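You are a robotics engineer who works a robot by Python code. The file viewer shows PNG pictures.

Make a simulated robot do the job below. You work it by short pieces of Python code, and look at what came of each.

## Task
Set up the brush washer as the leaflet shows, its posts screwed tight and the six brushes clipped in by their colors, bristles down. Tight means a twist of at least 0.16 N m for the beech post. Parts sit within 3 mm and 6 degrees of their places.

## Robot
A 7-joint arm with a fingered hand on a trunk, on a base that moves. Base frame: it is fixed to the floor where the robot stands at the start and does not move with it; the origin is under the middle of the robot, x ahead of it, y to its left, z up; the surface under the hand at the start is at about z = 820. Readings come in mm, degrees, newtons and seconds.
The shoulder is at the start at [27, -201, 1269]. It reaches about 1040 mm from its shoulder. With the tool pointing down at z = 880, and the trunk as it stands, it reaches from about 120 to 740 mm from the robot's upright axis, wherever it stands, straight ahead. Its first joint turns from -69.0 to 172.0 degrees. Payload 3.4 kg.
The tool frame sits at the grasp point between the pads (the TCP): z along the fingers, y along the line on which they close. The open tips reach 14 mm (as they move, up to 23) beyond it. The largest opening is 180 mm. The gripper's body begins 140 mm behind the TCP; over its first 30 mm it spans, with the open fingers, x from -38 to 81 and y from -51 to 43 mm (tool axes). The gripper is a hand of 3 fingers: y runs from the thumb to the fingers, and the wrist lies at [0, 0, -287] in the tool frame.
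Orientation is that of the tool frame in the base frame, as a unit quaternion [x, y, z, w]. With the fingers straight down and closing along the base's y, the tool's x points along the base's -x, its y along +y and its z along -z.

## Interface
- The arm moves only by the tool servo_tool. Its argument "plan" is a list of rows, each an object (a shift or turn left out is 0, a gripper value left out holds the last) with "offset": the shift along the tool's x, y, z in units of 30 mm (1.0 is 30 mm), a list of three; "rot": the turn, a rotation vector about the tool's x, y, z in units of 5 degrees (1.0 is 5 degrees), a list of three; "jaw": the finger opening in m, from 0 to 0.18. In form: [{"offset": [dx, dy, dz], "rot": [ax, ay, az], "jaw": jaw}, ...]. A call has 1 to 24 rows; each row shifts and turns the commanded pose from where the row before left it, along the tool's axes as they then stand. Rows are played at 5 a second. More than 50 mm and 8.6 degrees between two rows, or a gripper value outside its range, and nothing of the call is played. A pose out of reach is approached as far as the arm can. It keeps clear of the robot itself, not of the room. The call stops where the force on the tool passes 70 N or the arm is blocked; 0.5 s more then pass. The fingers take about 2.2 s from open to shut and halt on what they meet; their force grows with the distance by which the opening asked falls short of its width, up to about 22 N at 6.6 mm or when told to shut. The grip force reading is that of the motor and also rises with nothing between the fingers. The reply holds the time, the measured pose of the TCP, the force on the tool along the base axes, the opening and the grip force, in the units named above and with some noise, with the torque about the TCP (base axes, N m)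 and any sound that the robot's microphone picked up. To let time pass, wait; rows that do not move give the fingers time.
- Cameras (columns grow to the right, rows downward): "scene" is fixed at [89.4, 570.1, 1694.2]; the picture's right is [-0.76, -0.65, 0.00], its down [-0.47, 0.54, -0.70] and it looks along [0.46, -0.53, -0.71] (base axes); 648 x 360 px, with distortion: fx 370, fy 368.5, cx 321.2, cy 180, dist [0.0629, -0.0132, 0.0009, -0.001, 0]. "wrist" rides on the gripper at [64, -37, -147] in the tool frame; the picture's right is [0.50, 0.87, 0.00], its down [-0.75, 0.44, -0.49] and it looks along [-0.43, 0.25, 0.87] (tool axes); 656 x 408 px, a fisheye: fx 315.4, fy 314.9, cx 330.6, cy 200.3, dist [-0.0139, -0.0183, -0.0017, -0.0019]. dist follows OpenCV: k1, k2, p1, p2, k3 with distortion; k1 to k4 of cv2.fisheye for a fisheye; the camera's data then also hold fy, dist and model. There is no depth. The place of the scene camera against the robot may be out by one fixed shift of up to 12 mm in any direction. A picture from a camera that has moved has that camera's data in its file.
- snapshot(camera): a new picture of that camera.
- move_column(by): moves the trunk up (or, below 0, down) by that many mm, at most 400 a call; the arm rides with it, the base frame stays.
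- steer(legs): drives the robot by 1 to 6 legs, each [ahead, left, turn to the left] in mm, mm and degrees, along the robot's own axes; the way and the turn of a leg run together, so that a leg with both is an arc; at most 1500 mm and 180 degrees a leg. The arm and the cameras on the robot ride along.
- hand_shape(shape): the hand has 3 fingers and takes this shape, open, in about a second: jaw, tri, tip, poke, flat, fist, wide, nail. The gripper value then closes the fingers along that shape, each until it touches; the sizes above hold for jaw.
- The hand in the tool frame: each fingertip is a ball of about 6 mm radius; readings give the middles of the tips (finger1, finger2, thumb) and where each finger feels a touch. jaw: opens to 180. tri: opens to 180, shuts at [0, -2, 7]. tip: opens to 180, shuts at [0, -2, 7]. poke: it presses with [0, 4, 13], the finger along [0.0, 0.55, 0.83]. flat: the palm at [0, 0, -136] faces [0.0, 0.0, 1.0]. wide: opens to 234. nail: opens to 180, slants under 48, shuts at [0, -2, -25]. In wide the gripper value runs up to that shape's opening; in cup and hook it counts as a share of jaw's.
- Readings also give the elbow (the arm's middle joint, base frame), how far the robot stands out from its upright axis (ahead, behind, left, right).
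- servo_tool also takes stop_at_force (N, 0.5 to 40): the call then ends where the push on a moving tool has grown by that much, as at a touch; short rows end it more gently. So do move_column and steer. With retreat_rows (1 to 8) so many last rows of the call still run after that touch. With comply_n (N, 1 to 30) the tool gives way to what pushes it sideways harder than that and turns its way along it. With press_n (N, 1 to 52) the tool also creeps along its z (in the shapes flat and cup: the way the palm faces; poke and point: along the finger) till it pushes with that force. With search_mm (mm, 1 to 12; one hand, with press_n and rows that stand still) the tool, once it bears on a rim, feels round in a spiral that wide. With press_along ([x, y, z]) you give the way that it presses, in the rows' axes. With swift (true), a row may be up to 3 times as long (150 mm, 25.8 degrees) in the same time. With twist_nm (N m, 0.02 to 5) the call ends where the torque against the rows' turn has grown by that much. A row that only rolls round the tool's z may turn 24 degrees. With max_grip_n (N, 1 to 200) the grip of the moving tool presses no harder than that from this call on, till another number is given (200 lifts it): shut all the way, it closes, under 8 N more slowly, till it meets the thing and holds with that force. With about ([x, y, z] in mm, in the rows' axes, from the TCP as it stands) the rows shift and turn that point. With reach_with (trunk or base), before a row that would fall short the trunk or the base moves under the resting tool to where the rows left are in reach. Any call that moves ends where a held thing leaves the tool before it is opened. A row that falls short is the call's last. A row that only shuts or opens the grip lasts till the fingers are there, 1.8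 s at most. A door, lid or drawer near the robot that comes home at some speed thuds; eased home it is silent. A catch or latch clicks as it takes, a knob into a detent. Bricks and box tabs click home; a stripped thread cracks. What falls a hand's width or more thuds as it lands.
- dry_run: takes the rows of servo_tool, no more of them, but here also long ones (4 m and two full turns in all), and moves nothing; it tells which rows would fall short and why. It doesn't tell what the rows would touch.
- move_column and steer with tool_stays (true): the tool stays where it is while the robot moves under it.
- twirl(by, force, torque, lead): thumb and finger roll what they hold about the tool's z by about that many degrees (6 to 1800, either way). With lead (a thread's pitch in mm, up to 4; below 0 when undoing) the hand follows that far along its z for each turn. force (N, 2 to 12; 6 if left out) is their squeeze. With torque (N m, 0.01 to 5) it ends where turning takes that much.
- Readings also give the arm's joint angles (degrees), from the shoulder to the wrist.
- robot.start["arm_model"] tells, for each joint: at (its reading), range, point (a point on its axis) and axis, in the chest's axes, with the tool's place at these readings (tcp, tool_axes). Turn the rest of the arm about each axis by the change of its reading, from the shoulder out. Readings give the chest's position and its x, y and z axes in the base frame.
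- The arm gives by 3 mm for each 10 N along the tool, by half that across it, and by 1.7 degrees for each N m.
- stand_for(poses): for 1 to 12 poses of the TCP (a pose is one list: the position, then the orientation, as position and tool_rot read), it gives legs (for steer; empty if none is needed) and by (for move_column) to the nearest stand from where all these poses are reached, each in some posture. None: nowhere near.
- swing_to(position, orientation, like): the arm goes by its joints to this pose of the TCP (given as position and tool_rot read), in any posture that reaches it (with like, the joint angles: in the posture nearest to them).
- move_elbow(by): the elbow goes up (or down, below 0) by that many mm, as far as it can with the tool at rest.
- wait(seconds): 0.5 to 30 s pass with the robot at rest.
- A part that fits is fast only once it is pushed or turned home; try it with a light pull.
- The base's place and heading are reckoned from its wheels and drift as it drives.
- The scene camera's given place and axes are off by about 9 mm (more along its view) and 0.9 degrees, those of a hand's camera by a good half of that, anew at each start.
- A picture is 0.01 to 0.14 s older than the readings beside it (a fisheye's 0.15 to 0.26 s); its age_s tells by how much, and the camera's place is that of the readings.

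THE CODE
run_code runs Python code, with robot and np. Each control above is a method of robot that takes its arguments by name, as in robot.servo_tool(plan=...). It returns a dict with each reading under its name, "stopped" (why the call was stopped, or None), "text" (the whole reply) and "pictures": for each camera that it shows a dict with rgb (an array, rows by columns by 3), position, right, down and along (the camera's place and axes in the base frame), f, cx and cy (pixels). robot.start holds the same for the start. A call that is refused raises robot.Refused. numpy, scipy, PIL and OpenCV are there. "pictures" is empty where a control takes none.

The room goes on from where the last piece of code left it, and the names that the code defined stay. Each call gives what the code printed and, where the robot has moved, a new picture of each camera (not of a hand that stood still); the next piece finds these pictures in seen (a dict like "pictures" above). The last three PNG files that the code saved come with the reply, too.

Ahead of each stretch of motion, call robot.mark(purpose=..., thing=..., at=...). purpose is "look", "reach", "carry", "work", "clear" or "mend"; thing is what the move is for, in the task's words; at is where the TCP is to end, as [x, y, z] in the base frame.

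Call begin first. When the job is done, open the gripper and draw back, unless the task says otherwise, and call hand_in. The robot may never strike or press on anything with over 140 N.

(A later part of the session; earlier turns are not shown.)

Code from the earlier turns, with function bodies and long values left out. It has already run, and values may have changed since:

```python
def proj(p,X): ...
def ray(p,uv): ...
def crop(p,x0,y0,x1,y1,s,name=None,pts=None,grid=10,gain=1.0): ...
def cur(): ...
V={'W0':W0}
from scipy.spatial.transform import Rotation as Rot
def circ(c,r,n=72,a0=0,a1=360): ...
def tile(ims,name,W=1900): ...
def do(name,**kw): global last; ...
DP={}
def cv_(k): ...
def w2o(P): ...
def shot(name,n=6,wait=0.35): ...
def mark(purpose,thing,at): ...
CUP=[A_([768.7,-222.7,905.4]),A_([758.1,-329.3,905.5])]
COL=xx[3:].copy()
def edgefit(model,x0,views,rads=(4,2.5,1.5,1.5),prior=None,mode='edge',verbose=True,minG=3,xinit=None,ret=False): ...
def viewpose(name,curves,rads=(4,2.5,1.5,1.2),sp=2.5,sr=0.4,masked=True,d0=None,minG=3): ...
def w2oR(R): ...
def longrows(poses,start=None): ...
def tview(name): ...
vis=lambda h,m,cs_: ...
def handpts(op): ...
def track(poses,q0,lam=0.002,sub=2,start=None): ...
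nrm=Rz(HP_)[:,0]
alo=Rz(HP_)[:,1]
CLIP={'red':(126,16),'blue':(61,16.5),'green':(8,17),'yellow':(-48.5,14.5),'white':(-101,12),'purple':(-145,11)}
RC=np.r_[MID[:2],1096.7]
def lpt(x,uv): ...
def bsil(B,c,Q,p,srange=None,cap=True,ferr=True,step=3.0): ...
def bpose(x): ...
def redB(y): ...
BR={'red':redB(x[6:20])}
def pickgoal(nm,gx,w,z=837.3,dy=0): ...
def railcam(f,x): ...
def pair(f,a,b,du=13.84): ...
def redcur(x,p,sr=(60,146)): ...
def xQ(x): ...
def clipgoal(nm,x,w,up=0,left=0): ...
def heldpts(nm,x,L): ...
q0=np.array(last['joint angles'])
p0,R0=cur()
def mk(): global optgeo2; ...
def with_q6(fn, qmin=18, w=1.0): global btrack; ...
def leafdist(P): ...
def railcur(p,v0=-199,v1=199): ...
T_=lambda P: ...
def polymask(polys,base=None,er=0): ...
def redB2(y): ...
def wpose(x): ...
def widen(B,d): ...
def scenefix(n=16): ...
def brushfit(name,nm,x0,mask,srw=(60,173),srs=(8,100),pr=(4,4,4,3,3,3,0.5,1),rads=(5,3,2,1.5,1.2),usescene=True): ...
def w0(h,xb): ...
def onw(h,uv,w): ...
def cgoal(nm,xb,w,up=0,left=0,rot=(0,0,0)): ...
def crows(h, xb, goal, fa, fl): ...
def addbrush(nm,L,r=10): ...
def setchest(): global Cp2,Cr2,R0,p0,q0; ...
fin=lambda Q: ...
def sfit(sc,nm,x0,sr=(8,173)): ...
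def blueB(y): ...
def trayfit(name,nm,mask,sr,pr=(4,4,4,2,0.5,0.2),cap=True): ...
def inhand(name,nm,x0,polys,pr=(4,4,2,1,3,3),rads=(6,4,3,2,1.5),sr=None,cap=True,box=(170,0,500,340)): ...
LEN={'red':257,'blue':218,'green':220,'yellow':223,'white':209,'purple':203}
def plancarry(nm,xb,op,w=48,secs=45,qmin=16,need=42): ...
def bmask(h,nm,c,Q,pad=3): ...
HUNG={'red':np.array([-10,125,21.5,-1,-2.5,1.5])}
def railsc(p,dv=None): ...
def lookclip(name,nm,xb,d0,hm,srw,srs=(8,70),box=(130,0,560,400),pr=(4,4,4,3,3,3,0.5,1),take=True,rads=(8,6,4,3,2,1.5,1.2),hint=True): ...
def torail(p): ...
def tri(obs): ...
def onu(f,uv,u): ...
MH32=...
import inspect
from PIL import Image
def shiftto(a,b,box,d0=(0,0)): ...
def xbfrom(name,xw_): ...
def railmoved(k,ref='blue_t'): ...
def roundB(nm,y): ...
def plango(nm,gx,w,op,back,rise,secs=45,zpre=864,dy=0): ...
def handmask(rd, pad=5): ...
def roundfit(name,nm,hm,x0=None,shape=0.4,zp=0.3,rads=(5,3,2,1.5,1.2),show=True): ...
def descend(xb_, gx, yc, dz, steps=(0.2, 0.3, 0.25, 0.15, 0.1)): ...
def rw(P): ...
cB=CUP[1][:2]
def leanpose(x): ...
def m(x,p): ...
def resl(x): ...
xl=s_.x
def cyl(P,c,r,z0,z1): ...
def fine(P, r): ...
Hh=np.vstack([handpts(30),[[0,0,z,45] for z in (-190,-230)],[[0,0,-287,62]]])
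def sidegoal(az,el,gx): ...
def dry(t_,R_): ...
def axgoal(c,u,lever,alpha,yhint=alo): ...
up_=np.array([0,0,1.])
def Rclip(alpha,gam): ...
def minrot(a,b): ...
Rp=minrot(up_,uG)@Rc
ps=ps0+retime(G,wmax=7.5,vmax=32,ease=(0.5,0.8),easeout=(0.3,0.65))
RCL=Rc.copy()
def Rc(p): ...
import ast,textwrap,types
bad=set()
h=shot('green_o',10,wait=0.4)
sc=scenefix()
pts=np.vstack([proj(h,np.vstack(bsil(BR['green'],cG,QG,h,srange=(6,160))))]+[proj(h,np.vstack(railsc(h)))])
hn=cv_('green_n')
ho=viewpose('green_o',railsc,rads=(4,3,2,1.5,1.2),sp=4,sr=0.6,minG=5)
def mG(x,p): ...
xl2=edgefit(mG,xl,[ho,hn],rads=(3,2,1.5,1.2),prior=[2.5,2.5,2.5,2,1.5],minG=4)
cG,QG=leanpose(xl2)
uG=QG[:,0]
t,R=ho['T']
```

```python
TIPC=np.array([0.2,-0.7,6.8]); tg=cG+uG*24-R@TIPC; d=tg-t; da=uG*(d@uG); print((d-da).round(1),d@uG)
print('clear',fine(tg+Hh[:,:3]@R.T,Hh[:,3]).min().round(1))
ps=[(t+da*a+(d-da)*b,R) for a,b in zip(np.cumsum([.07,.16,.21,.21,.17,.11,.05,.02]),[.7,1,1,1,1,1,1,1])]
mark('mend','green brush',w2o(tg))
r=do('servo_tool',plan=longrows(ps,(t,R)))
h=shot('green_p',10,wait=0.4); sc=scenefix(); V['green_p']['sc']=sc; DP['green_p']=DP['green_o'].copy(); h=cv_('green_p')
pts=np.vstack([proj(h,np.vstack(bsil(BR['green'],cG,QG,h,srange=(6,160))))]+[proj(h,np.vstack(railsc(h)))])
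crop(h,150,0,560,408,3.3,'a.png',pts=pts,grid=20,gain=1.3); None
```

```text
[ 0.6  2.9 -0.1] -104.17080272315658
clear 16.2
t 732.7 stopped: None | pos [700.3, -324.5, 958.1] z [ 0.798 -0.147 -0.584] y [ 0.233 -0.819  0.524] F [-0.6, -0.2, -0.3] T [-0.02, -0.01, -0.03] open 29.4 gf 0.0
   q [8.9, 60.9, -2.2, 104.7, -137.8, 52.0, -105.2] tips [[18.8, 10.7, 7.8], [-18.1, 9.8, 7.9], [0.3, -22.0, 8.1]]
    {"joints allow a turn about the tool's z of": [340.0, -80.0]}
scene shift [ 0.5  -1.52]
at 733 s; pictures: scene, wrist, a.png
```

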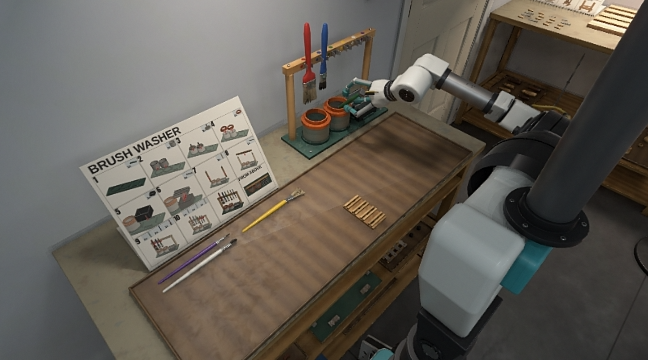

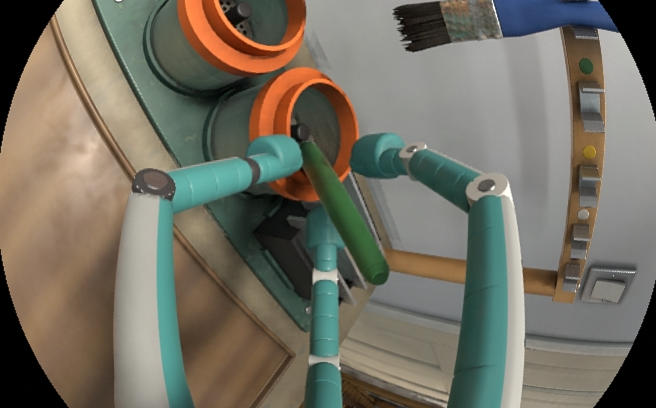

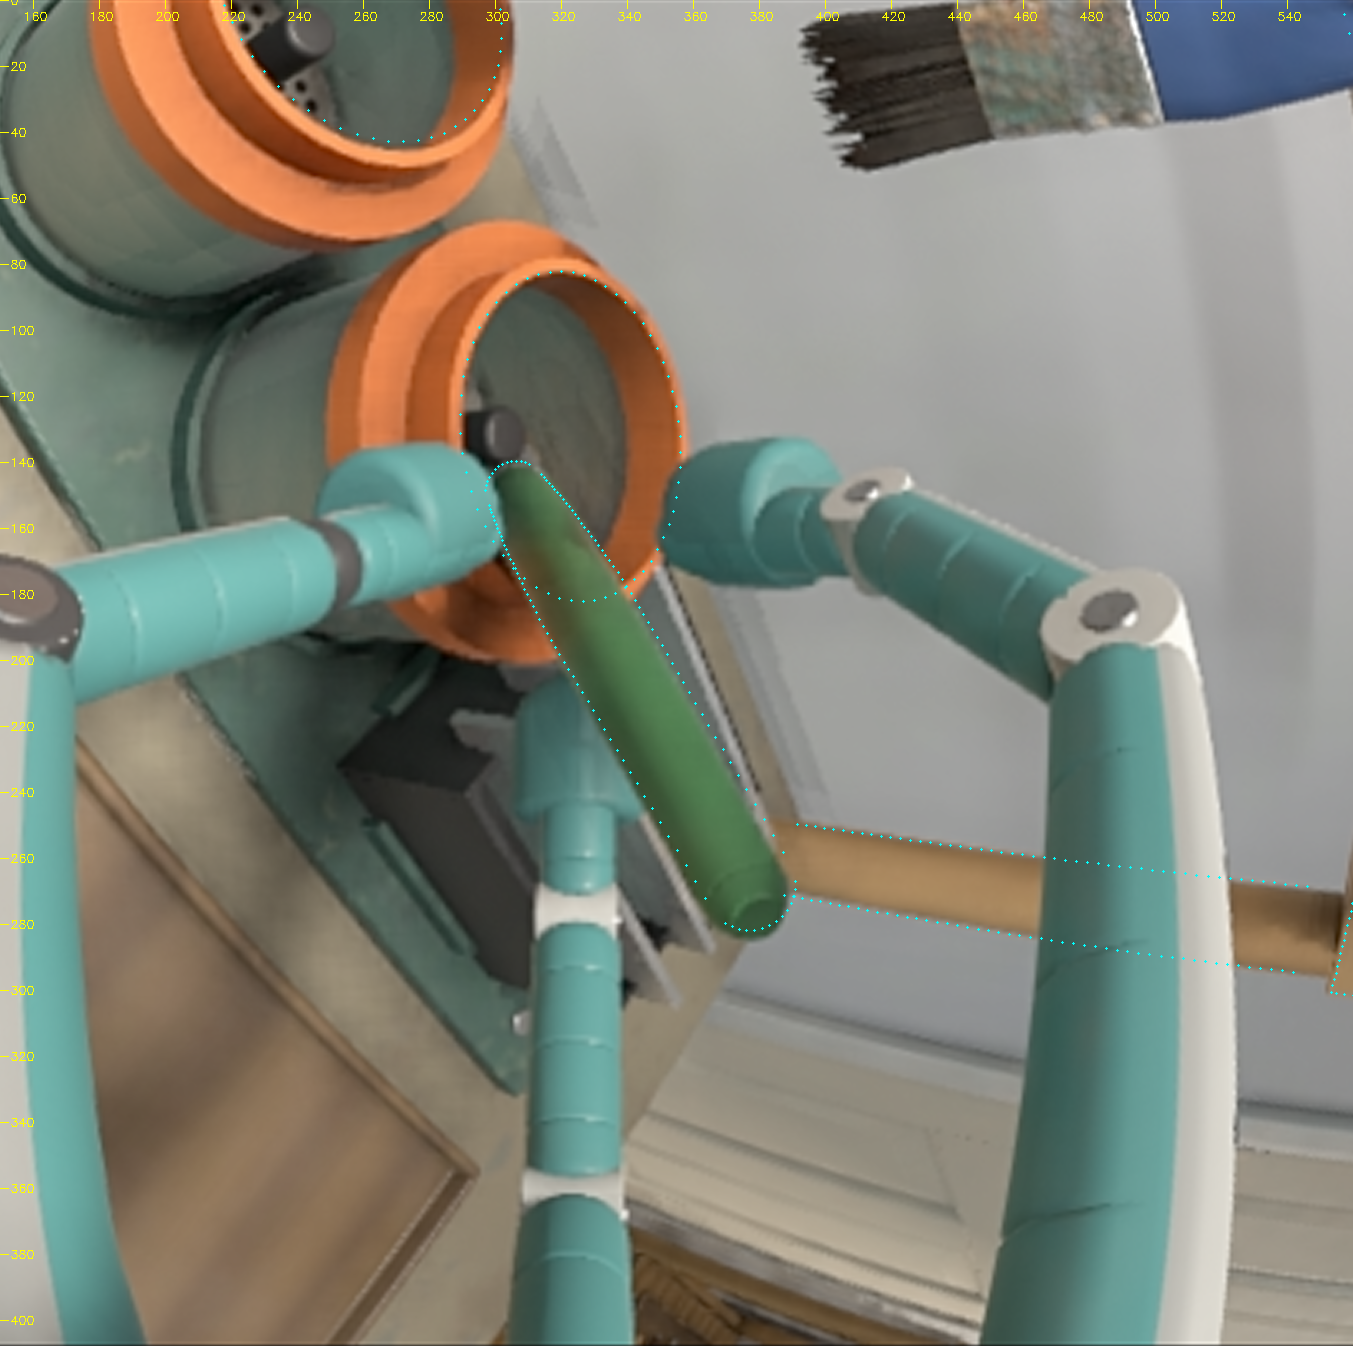

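```python
mark('mend','green brush',cur()[0])
r=do('servo_tool',plan=[{'jaw':0.0135},{},{'jaw':0.008},{},{}],max_grip_n=6.5)
h=shot('green_q',10,wait=0.4); sc=scenefix(); V['green_q']['sc']=sc; DP['green_q']=DP['green_o'].copy(); h=cv_('green_q')
pts=np.vstack([proj(h,np.vstack(bsil(BR['green'],cG,QG,h,srange=(6,160))))]+[proj(h,np.vstack(railsc(h)))])
crop(h,150,0,560,408,3.3,'a.png',pts=pts,grid=20,gain=1.3); None
```

```text
t 734.2 stopped: None | pos [700.1, -324.5, 957.7] z [ 0.797 -0.146 -0.586] y [ 0.235 -0.818  0.525] F [0.3, -0.5, 0.5] T [-0.01, -0.03, -0.05] open 15.4 gf 6.3
   q [8.9, 60.9, -2.2, 104.7, -137.8, 52.0, -105.2] tips [[10.9, 6.1, 5.8], [-10.1, 5.6, 5.2], [0.1, -11.0, 6.1]]
    {'mean force': [-0.24, -0.13, 0.09], 'touch': [[6.9, 3.4, 6.2], [-6.3, 4.0, 6.9], [1.3, -6.6, 7.1]], "joints allow a turn about the tool's z of": [340.0, -80.0]}
scene shift [ 0.5  -1.52]
at 734 s; pictures: scene, wrist, a.png
```

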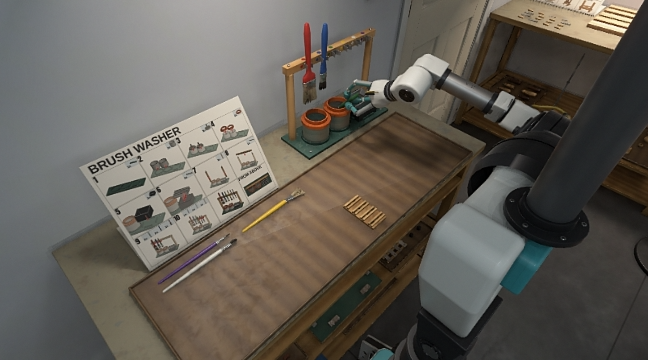

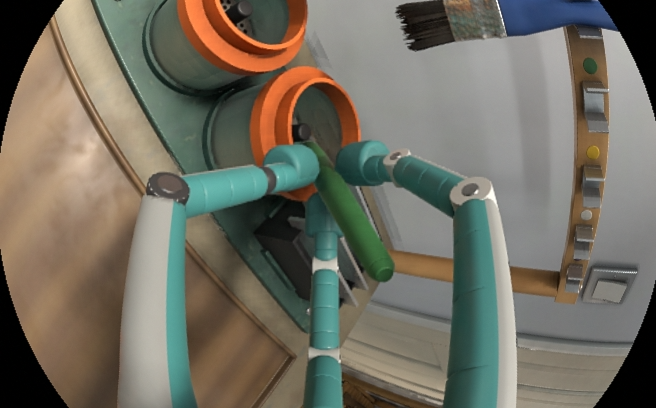

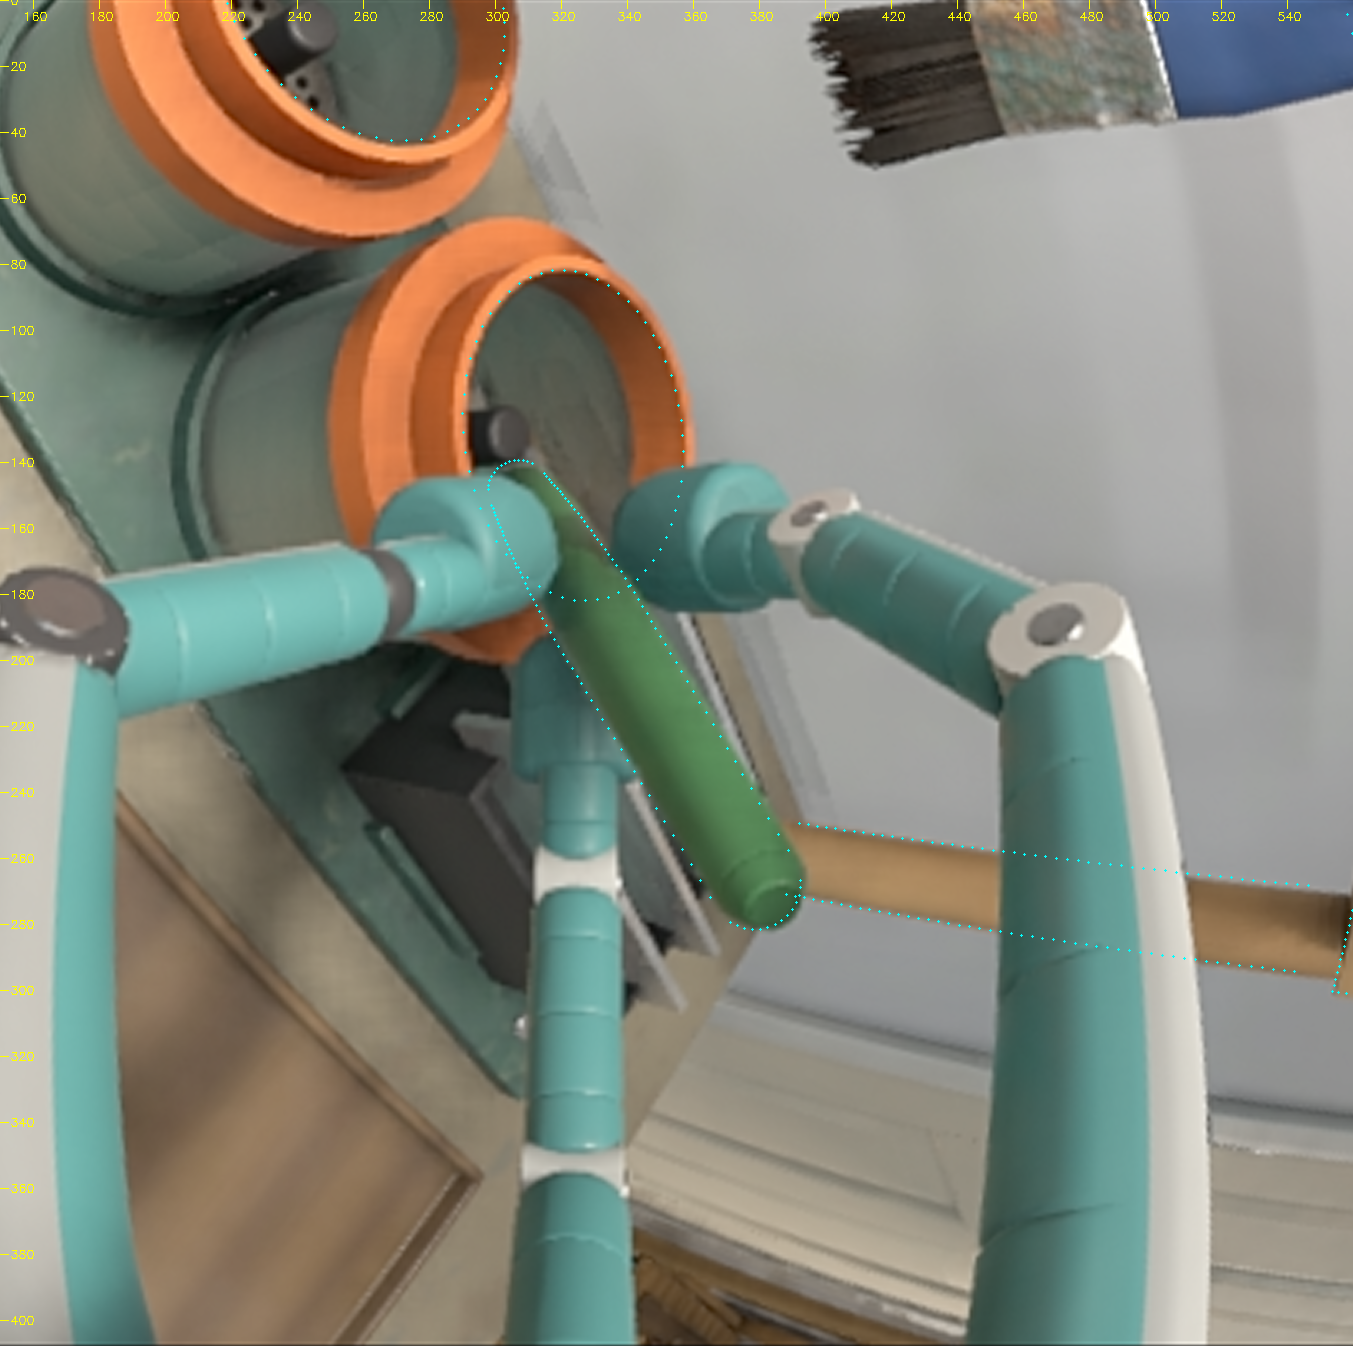

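```python
MHA=[[(260,165),(270,145),(295,139),(316,148),(323,170),(312,188),(275,200),(188,225),(200,408),(110,408),(120,200),(150,167),(190,175)],
     [(331,165),(342,142),(375,135),(392,145),(412,145),(462,172),(495,178),(522,260),(520,408),(438,408),(446,300),(445,222),(395,189),(350,189)],
     [(318,190),(328,205),(347,238),(341,242),(345,408),(299,408),(308,242),(301,238),(302,200)]]
V['green_q']['mask']=polymask(MHA+bmask(h,'blue',*wpose(HUNG['blue']),pad=6)+[[(295,135),(320,135),(398,262),(385,288),(360,280)]])
hq=viewpose('green_q',railsc,rads=(4,3,2,1.5,1.2),sp=4,sr=0.6,minG=5,d0=DP['green_o']); t,R=hq['T']
xa0=np.r_[R.T@(cG-t),np.degrees(Rot.from_matrix(R.T@QG).as_rotvec())]
def axfit(name,c0,u0,pr=(1.5,1.5,1.5,3,3),show=True):
    # brush in the tool frame: clip point c, axis u; the axis must pass through the fingertips' middle
    f=tview(name); f['mask']=polymask(MHA); e1=np.cross(u0,[0,1,0]); e1/=np.linalg.norm(e1); e2=np.cross(u0,e1)
    def cu(x):
        u=u0+np.radians(x[3])*e1+np.radians(x[4])*e2; u/=np.linalg.norm(u); y=np.cross(u,e1); y/=np.linalg.norm(y)
        return c0+u0*24+x[0]*e1+x[1]*e2+x[2]*u0-u*24,np.stack([u,y,np.cross(u,y)],1)
    mm=lambda x,p:bsil(BR['green'],*cu(x),p,srange=(6,150),step=1.5,ferr=False)
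    x=edgefit(mm,np.zeros(5),[f],rads=(6,4,3,2,1.5),prior=list(pr)); c,Q=cu(x)
    if show: crop(f,250,110,430,310,6,'a.png',pts=vis(f,f['mask'],mm(x,f)),grid=20,gain=1.3)
    print('clip point in tool',c.round(1),'axis',Q[:,0].round(3),'at tips z=6:',(c+Q[:,0]*(6-c[2])/Q[2,0]).round(1),'lever',round((6-c[2])/Q[2,0],1),'slant',np.degrees(np.arccos(-Q[2,0])).round(1)); return c,Q[:,0]
cA,uA=axfit('green_q',R.T@(cG-t),R.T@uG); print('from cup pose',(R.T@(cG-t)).round(1),(R.T@uG).round(3))
rk=ray(hq,[(303,131)])[0]; zs=np.arange(870,921); Pk=hq['position']+rk*((zs-hq['position'][2])/rk[2])[:,None]; dk=np.linalg.norm(Pk[:,:2]-cB,axis=1); print('knob top z',zs[dk.argmin()],dk.min().round(1))
```

```text
green_q pose corr [ 1.2  -2.16 -1.52 -0.35 -0.13 -0.14]
[0.79 0.05 0.86 0.29 0.48] n 85 med 0.18
clip point in tool [-3.8 -2.3 28.5] axis [ 0.193  0.126 -0.973] at tips z=6: [0.6 0.7 6. ] lever 23.1 slant 13.3
from cup pose [-4.6 -2.5 29.1] [ 0.188  0.135 -0.973]
knob top z 897 2.5
at 734 s; pictures: a.png
```

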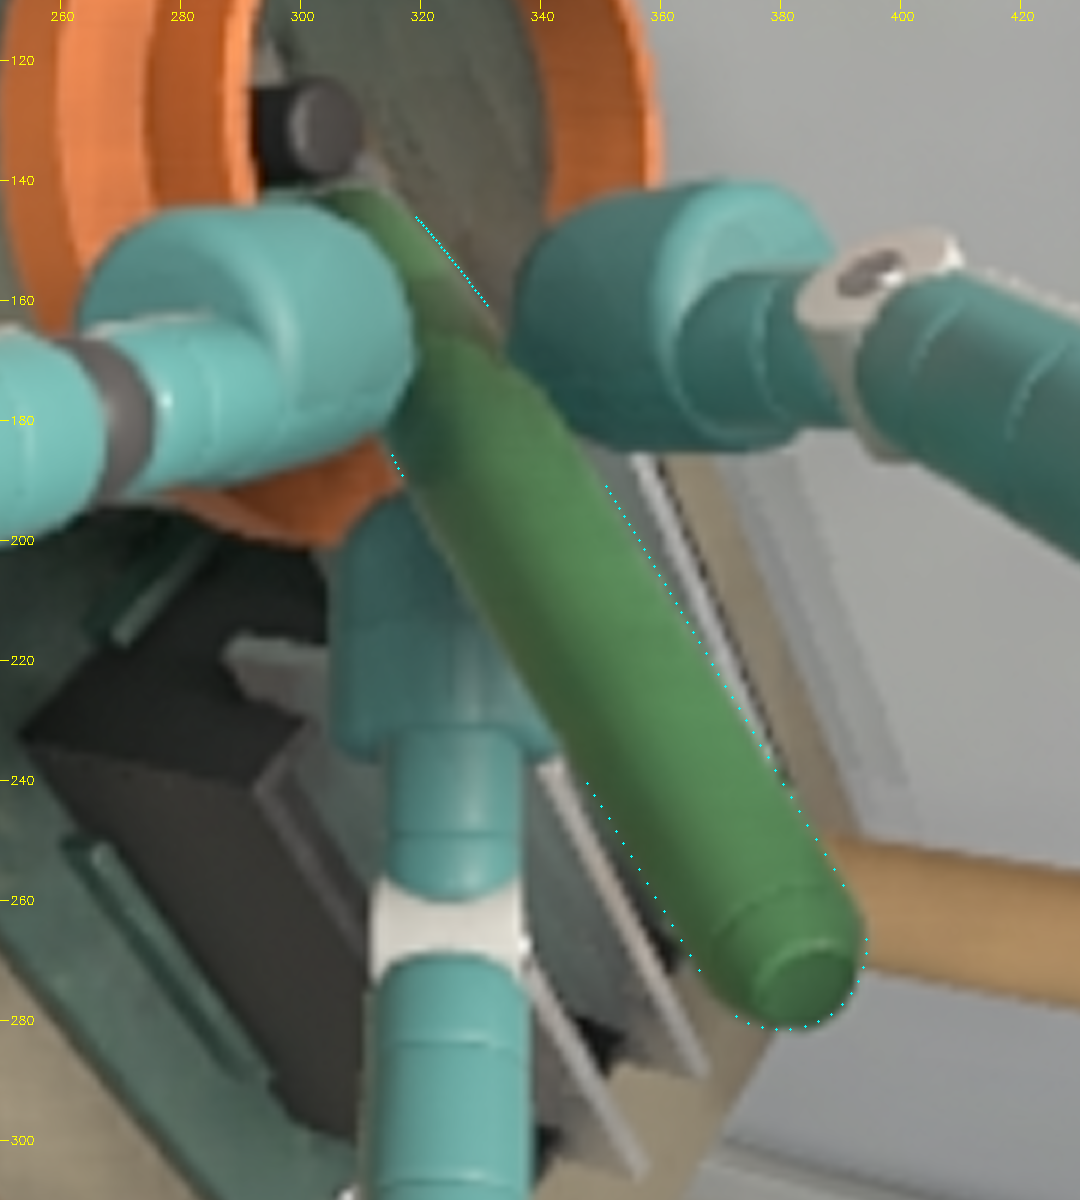

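```python
from scipy.interpolate import PchipInterpolator as PC
setchest(); t,R=hq['T']; cW=t+R@cA; uW=R@uA; tip0=cW-uW*110; Rfin=minrot(uW,up_)@R; print('tip0',tip0.round(1),'lean',np.degrees(np.arccos(uW[2])).round(1),'turn vs plan',np.degrees(Rot.from_matrix(Rfin@RCL.T).as_rotvec()).round(1))
rvA=Rot.from_matrix(Rfin@R.T).as_rotvec(); cfin=RC+8.4*alo-52*nrm+[0,0,0.5]; tipf=cfin-up_*110; print(tipf.round(1))
K=np.array([[0,0,0,0],[-3,-0.5,6,.01],[-9,-2,17,.035],[-18,-2.5,34,.08],[-28,-1,54,.15],[-38,3,76,.25],[-46,8,98,.38],[-51,13,116,.53],[-52,16,128,.68],[-50,18,133,.82],[0,0,0,.93],[0,0,0,.985],[0,0,0,1]],float)
K[:,:3]+=tip0; K[-3,:3]=tipf+[-4,0,1.5]; K[-2,:3]=tipf+[-1.2,0,0.5]; K[-1,:3]=tipf
def posek(k):
    Rk=Rot.from_rotvec(rvA*k[3]).as_matrix()@R; return k[:3]+Rk@uA*110-Rk@cA,Rk
ss=np.array([100,115,130,145,160,175,190,200,208,214]); rr=np.array([7.7,7.8,7.7,7.4,7.2,7,7,10,11,8])
def cupclear(P,r_):
    rad=np.linalg.norm(P[:,:2]-cB,axis=1); kn=cyl(P,np.r_[cB,0],6.5,850,897)-r_
    wall=np.where(P[:,2]<905,43.5-rad,99)-r_; e=np.stack([np.maximum(35.7-rad,rad-50),np.maximum(P[:,2]-921.5,904-P[:,2])],1); col=np.linalg.norm(np.maximum(e,0),axis=1)+np.minimum(e.max(1),0)-r_
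    return kn.min().round(1),wall.min().round(1),col.min().round(1)
Hc=np.vstack([handpts(14),[[0,0,z,45] for z in (-190,-230)],[[0,0,-287,62]]]); pk=PC(np.arange(len(K)),K)
for s in np.arange(0,len(K)-0.9,0.5):
    tk,Rk=posek(pk(s)); P=tk+Rk@cA+np.outer(110.2-ss,Rk@uA); cl=fine(tk+Hc[:,:3]@Rk.T,Hc[:,3])
    print(s,tk.round(0),'knob/wall/collar',cupclear(P,rr),'hand',cl.min().round(0),Hc[cl.argmin()].round())
ps=[posek(k) for k in K[1:]]; rows=longrows(ps,(t,R)); print(robot.dry_run(plan=rows)['text'][:100]); print(max(np.linalg.norm(r_['offset'])*30 for r_ in rows),max(np.linalg.norm(r_['rot'])*5 for r_ in rows))
Q_,e=track([(w2o(p_),w2oR(R_)) for p_,R_ in ps],q0); print(Q_.round(0),e)
```

```text
tip0 [ 792.9 -350.1  853.1] lean 41.2 turn vs plan [ 0.4 -0.4 -0.3]
[ 751.1 -328.1  987.2]
0.0 [ 702. -329.  956.] knob/wall/collar (np.float64(-1.3), np.float64(-1.2), np.float64(3.3)) hand 15.0 [ -0. -20.   6.  12.]
0.5 [ 701. -329.  959.] knob/wall/collar (np.float64(0.3), np.float64(-0.3), np.float64(3.1)) hand 18.0 [ -0. -20.   6.  12.]
1.0 [ 700. -329.  963.] knob/wall/collar (np.float64(1.3), np.float64(1.0), np.float64(3.1)) hand 22.0 [ -0. -20.   6.  12.]
1.5 [ 698. -330.  968.] knob/wall/collar (np.float64(1.9), np.float64(2.5), np.float64(5.4)) hand 27.0 [ -0. -20.   6.  12.]
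2.0 [ 696. -331.  975.] knob/wall/collar (np.float64(5.6), np.float64(4.5), np.float64(5.9)) hand 34.0 [ -0. -20.   6.  12.]
2.5 [ 693. -332.  984.] knob/wall/collar (np.float64(5.7), np.float64(6.9), np.float64(6.9)) hand 44.0 [ -0. -20.   6.  12.]
3.0 [ 690. -333.  995.] knob/wall/collar (np.float64(5.7), np.float64(8.9), np.float64(3.1)) hand 55.0 [ -0. -20.   6.  12.]
3.5 [ 688. -333. 1007.] knob/wall/collar (np.float64(7.0), np.float64(12.0), np.float64(3.0)) hand 66.0 [ -0. -20.   6.  12.]
4.0 [ 686. -332. 1019.] knob/wall/collar (np.float64(13.2), np.float64(88.0), np.float64(4.5)) hand 73.0 [24. 14. -6. 12.]
4.5 [ 684. -332. 1033.] knob/wall/collar (np.float64(21.2), np.float64(88.0), np.float64(6.8)) hand 68.0 [24. 14. -6. 12.]
5.0 [ 684. -330. 1047.] knob/wall/collar (np.float64(31.3), np.float64(88.0), np.float64(13.7)) hand 63.0 [24. 14. -6. 12.]
5.5 [ 684. -329. 1061.] knob/wall/collar (np.float64(42.2), np.float64(88.0), np.float64(22.1)) hand 59.0 [22. 13. -2. 12.]
6.0 [ 687. -328. 1075.] knob/wall/collar (np.float64(52.9), np.float64(88.0), np.float64(31.2)) hand 54.0 [20. 11.  2. 12.]
6.5 [ 690. -327. 1088.] knob/wall/collar (np.float64(62.7), np.float64(88.0), np.float64(40.0)) hand 50.0 [18. 10.  6. 12.]
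7.0 [ 695. -326. 1099.] knob/wall/collar (np.float64(71.1), np.float64(88.0), np.float64(47.9)) hand 45.0 [18. 10.  6. 12.]
7.5 [ 701. -326. 1109.] knob/wall/collar (np.float64(78.0), np.float64(88.0), np.float64(54.7)) hand 40.0 [18. 10.  6. 12.]
8.0 [ 708. -326. 1116.] knob/wall/collar (np.float64(83.1), np.float64(88.0), np.float64(59.7)) hand 35.0 [18. 10.  6. 12.]
8.5 [ 715. -327. 1120.] knob/wall/collar (np.float64(85.9), np.float64(88.0), np.float64(63.0)) hand 29.0 [18. 10.  6. 12.]
9.0 [ 723. -328. 1123.] knob/wall/collar (np.float64(87.8), np.float64(88.0), np.float64(65.4)) hand 23.0 [18. 10.  6. 12.]
9.5 [ 731. -327. 1126.] knob/wall/collar (np.float64(89.3), np.float64(88.0), np.float64(67.8)) hand 17.0 [18. 10.  6. 12.]
10.0 [ 738. -326. 1127.] knob/wall/collar (np.float64(90.0), np.float64(88.0), np.float64(69.3)) hand 11.0 [18. 10.  6. 12.]
10.5 [ 743. -327. 1127.] knob/wall/collar (np.float64(89.5), np.float64(88.0), np.float64(69.5)) hand 7.0 [18. 10.  6. 12.]
11.0 [ 746. -327. 1126.] knob/wall/collar (np.float64(88.9), np.float64(88.0), np.float64(69.4)) hand 4.0 [18. 10.  6. 12.]
11.5 [ 748. -328. 1126.] knob/wall/collar (np.float64(88.6), np.float64(88.0), np.float64(69.4)) hand 3.0 [18. 10.  6. 12.]
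12.0 [ 749. -328. 1126.] knob/wall/collar (np.float64(88.4), np.float64(88.0), np.float64(69.4)) hand 2.0 [18. 10.  6. 12.]
every row is in reach
fingertips at the last pose, as now bent (base frame): [[761.0, -323.0, 1124.0
28.574143132649695 6.180099800859109
[[   9.   61.   -2.  105. -138.   52. -105.]
 [  10.   61.   -2.  104. -137.   52. -106.]
 [  10.   63.   -2.  104. -135.   54. -106.]
 [  12.   64.   -2.  105. -131.   58. -107.]
 [  17.   66.   -3.  104. -128.   63. -108.]
 [  25.   65.   -6.  103. -124.   72. -110.]
 [  37.   63.  -10.   98. -123.   83. -113.]
 [  49.   58.  -15.   91. -123.   94. -116.]
 [  60.   54.  -20.   82. -125.  101. -120.]
 [  68.   49.  -24.   71. -128.  106. -124.]
 [  74.   45.  -27.   62. -131.  109. -127.]
 [  77.   43.  -28.   56. -133.  109. -129.]
 [  78.   42.  -28.   54. -133.  109. -130.]] 0.0013695150742949686
at 734 s; pictures: scene, wrist
```

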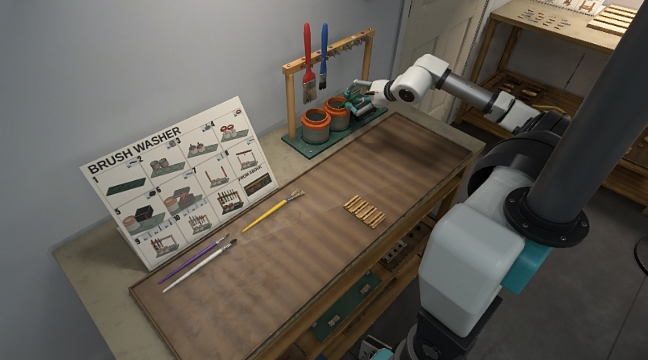

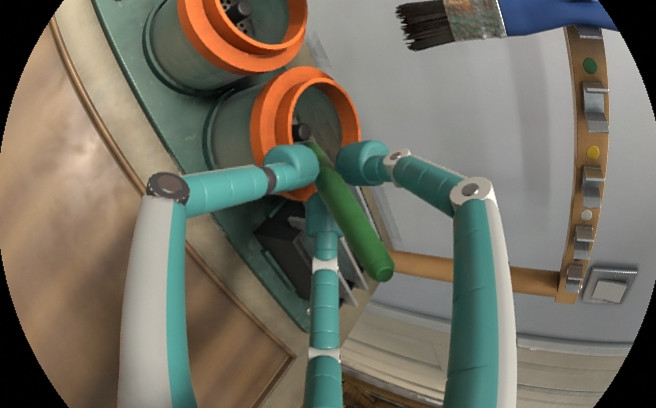

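```python
K[3,:3]=tip0+[-20,-2,33]; K[4,:3]=tip0+[-30,0.5,53]; K[-4:,2]+=[1,2,2.5,2.5]; pk=PC(np.arange(len(K)),K)
for s in (2.5,3,3.5,4,4.5):
    tk,Rk=posek(pk(s)); print(s,cupclear(tk+Rk@cA+np.outer(110.2-ss,Rk@uA),rr))
ps=[posek(pk(s)) for s in [0.6,1.3,2,2.7,3.4,4.1,4.9,5.8,6.8,7.8,8.8,9.7,10.6,12]]; rows=longrows(ps,(t,R))
mark('mend','green brush',w2o(ps[-1][0]))
r=do('servo_tool',plan=rows)
h=shot('green_r',10,wait=0.4); sc=scenefix(); V['green_r']['sc']=sc; railmoved('green_r')
cA,uA=axfit('green_r',cA,uA,show=False)
Image.fromarray(crop(h,60,0,600,408,3.0,grid=20,gain=1.3,pts=proj(h,np.vstack(railsc(h))))).save('a.png')
```

```text
2.5 (np.float64(5.0), np.float64(7.7), np.float64(7.3))
3 (np.float64(4.6), np.float64(10.1), np.float64(4.6))
3.5 (np.float64(5.3), np.float64(13.6), np.float64(4.3))
4 (np.float64(11.3), np.float64(88.0), np.float64(5.9))
4.5 (np.float64(20.4), np.float64(88.0), np.float64(7.2))
t 738.2 stopped: None | pos [747.3, -324.1, 1131.3] z [ 0.228 -0.01  -0.974] y [ 0.478 -0.87   0.121] F [1.0, -0.4, -0.9] T [0.0, -0.03, -0.02] open 15.4 gf 6.2
   q [80.7, 44.3, -35.2, 54.9, -126.9, 108.1, -127.9] tips [[10.7, 6.2, 6.7], [-10.1, 5.6, 5.2], [0.1, -11.0, 6.1]]
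    {'touch': [[6.9, 3.9, 5.9], [-6.0, 4.1, 6.4], [1.2, -6.1, 6.9]], "joints allow a turn about the tool's z of": [300.0, -40.0]}
scene shift [ 0.43 -1.37]
rail L [-0.01  0.01] rail R [0.27 0.08] blue top [ 0.06 -0.07]
[ 1.98 -0.93 -0.49 -0.69 -0.91] n 60 med 0.47
clip point in tool [-1.7 -1.8 29.4] axis [ 0.181  0.142 -0.973] at tips z=6: [2.6 1.6 6. ] lever 24.1 slant 13.3
at 738 s; pictures: scene, wrist, a.png
```

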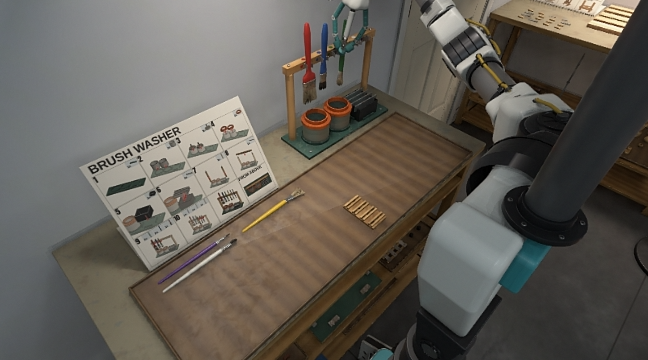

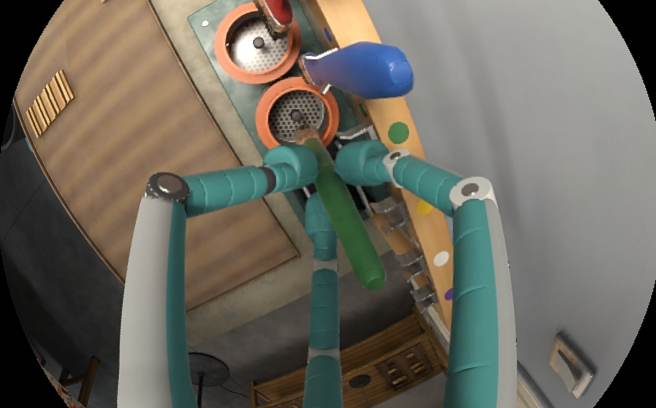

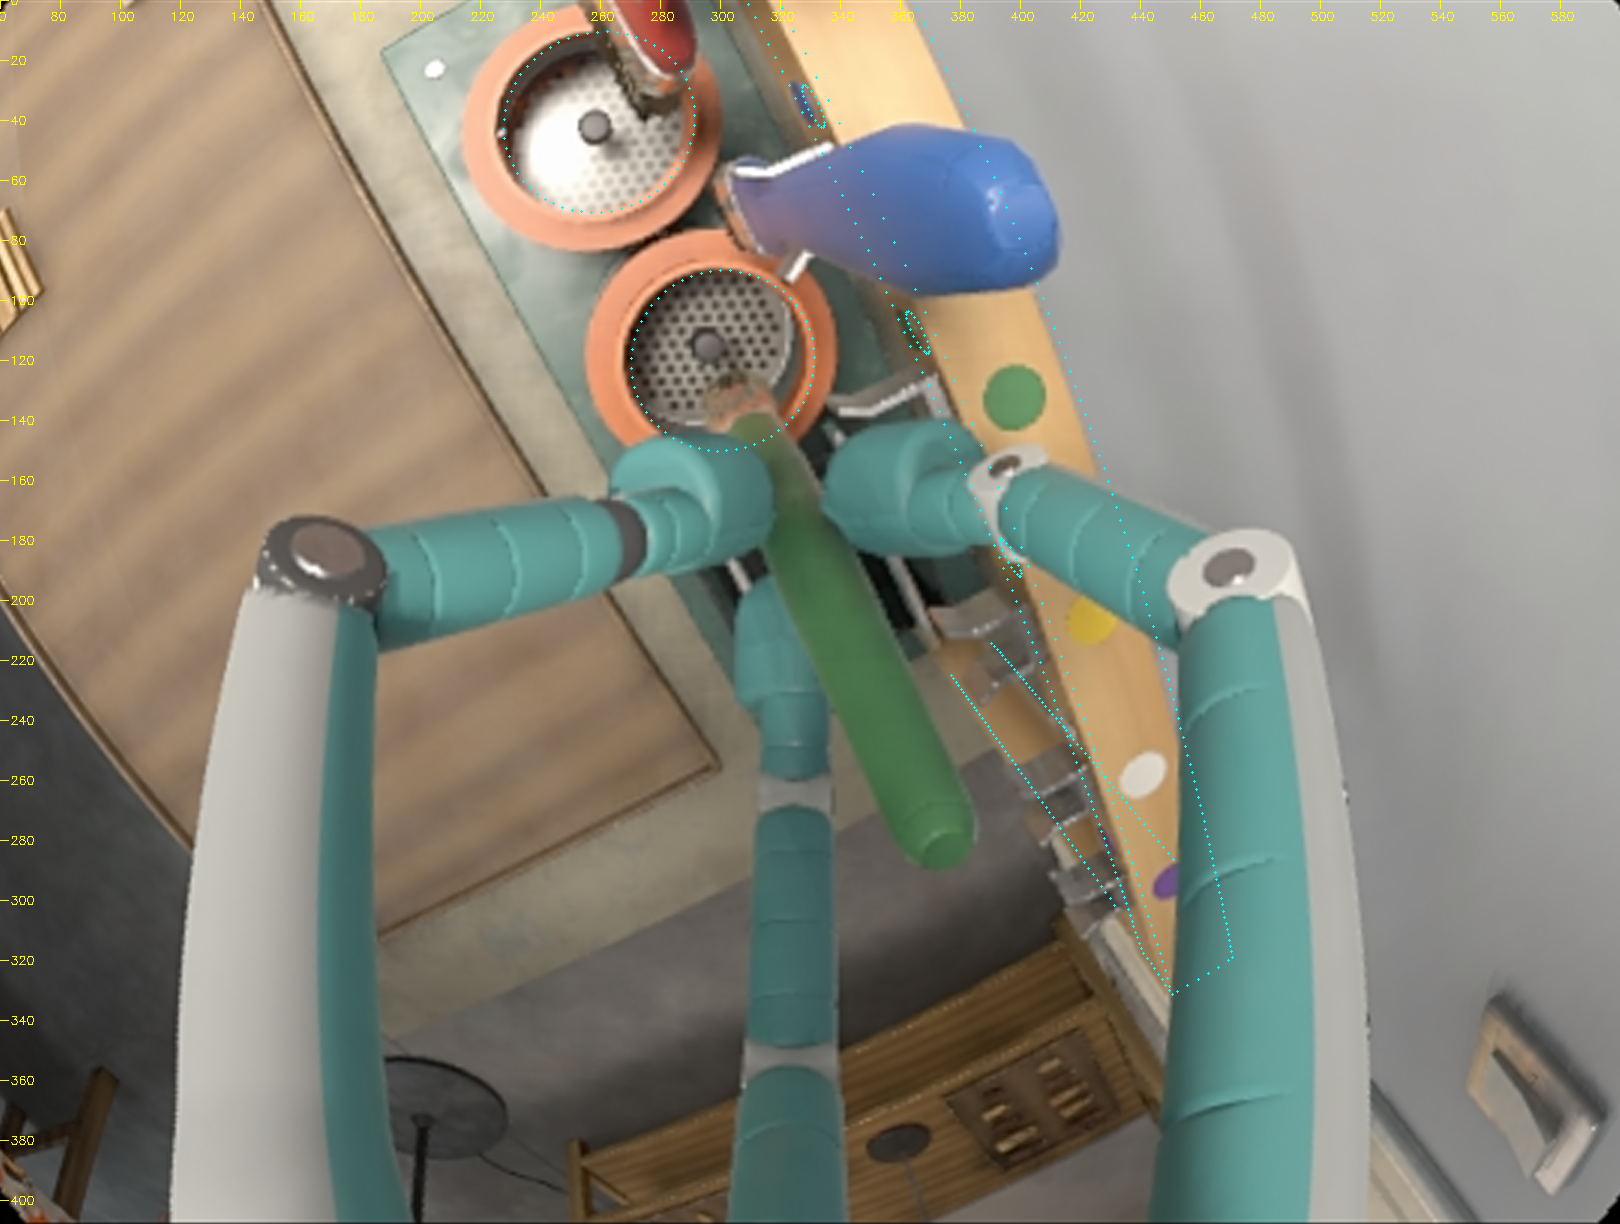

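```python
def topsc(p):
    L=lambda w_,z_:np.array([RC-w_*nrm+v*alo+[0,0,z_] for v in np.arange(-195,196,3.)])
    out=[L(12,12),L(-12,12),L(12,-12)]
    out+=[np.array([RC+[0,0,12.1]+(CLIP[n][0]+4.85*np.cos(a))*alo+4.85*np.sin(a)*nrm for a in np.linspace(0,2*np.pi,24)]) for n in ('green','yellow')]
    out+=[circ((*CUP[i][:2],921.5),COL[1],60) for i in (0,1)]
    return out
def gmask(h,c,u,pad=4):
    t,R=h['T']; y=np.cross(u,[1,0,0]); y/=np.linalg.norm(y); B=dict(BR['green']); BR['_g']=B; LEN['_g']=220; B['tipw']=9
    return bmask(h,'_g',t+R@c,R@np.stack([u,y,np.cross(u,y)],1),pad=pad)
def axend(name,uv0,ctr=(0.4,0.2,6.0),s_tip=None):
    # the flat end's rim in the wrist picture + the fingertips' middle give the axis
    f=tview(name); f['mask']=polymask([]); ctr=np.array(ctr); rr_=ray(f,[uv0])[0]; o=f['position']; b_=rr_@(o-ctr); E=o+rr_*(-b_-np.sqrt(b_*b_-((o-ctr)@(o-ctr)-s_tip**2)))
    u=(E-ctr)/s_tip; return E-u*110.2,u,E
for k,uv in (('green_q',(383.6,274.0)),('green_r',(372.6,282.6))):
    c_,u_,E_=axend(k,uv,s_tip=87.1); print(k,c_.round(1),u_.round(3),E_.round(1))
cA,uA=c_,u_
h=cv_('green_r'); V['green_r']['mask']=polymask(MHA+gmask(h,cA,uA)+bmask(h,'blue',*wpose(HUNG['blue']),pad=8)+bmask(h,'red',*wpose(HUNG['red']),pad=6))
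h=viewpose('green_r',topsc,rads=(6,4,3,2,1.5,1.2),sp=4,sr=0.6,minG=5); t,R=h['T']
cW=t+R@cA; uW=R@uA; print('w,v,up',rw(cW)-[0,8.4,RC[2]],'lean toward me/left',np.degrees([-uW@nrm,uW@alo]).round(1))
y=np.cross(uW,[1,0,0]); y/=np.linalg.norm(y); QW=np.stack([uW,y,np.cross(uW,y)],1); sc=V['green_r']['sc']
tile([crop(h,200,0,480,310,4.2,grid=20,gain=1.3,pts=np.vstack([vis(h,V['green_r']['mask'],topsc(h)),proj(h,np.vstack(bsil(BR['green'],cW,QW,h,srange=(6,160),step=5)))])),crop(sc,320,0,375,100,12,pts=proj(sc,np.vstack(bsil(BR['green'],cW,QW,sc,srange=(6,160),step=5))),gain=1.4)],'a.png')
```

```text
green_q [-4.2 -2.6 28.5] [ 0.199  0.123 -0.972] [ 17.7  10.9 -78.7]
green_r [-3.1 -2.3 28.7] [ 0.154  0.107 -0.982] [ 13.8   9.5 -79.6]
green_r pose corr [ 1.22 -2.39  0.59  0.06 -0.27  0.1 ]
w,v,up [51.2 -1.8  6.5] lean toward me/left [ 2.7 -0.7]
at 738 s; pictures: a.png
```

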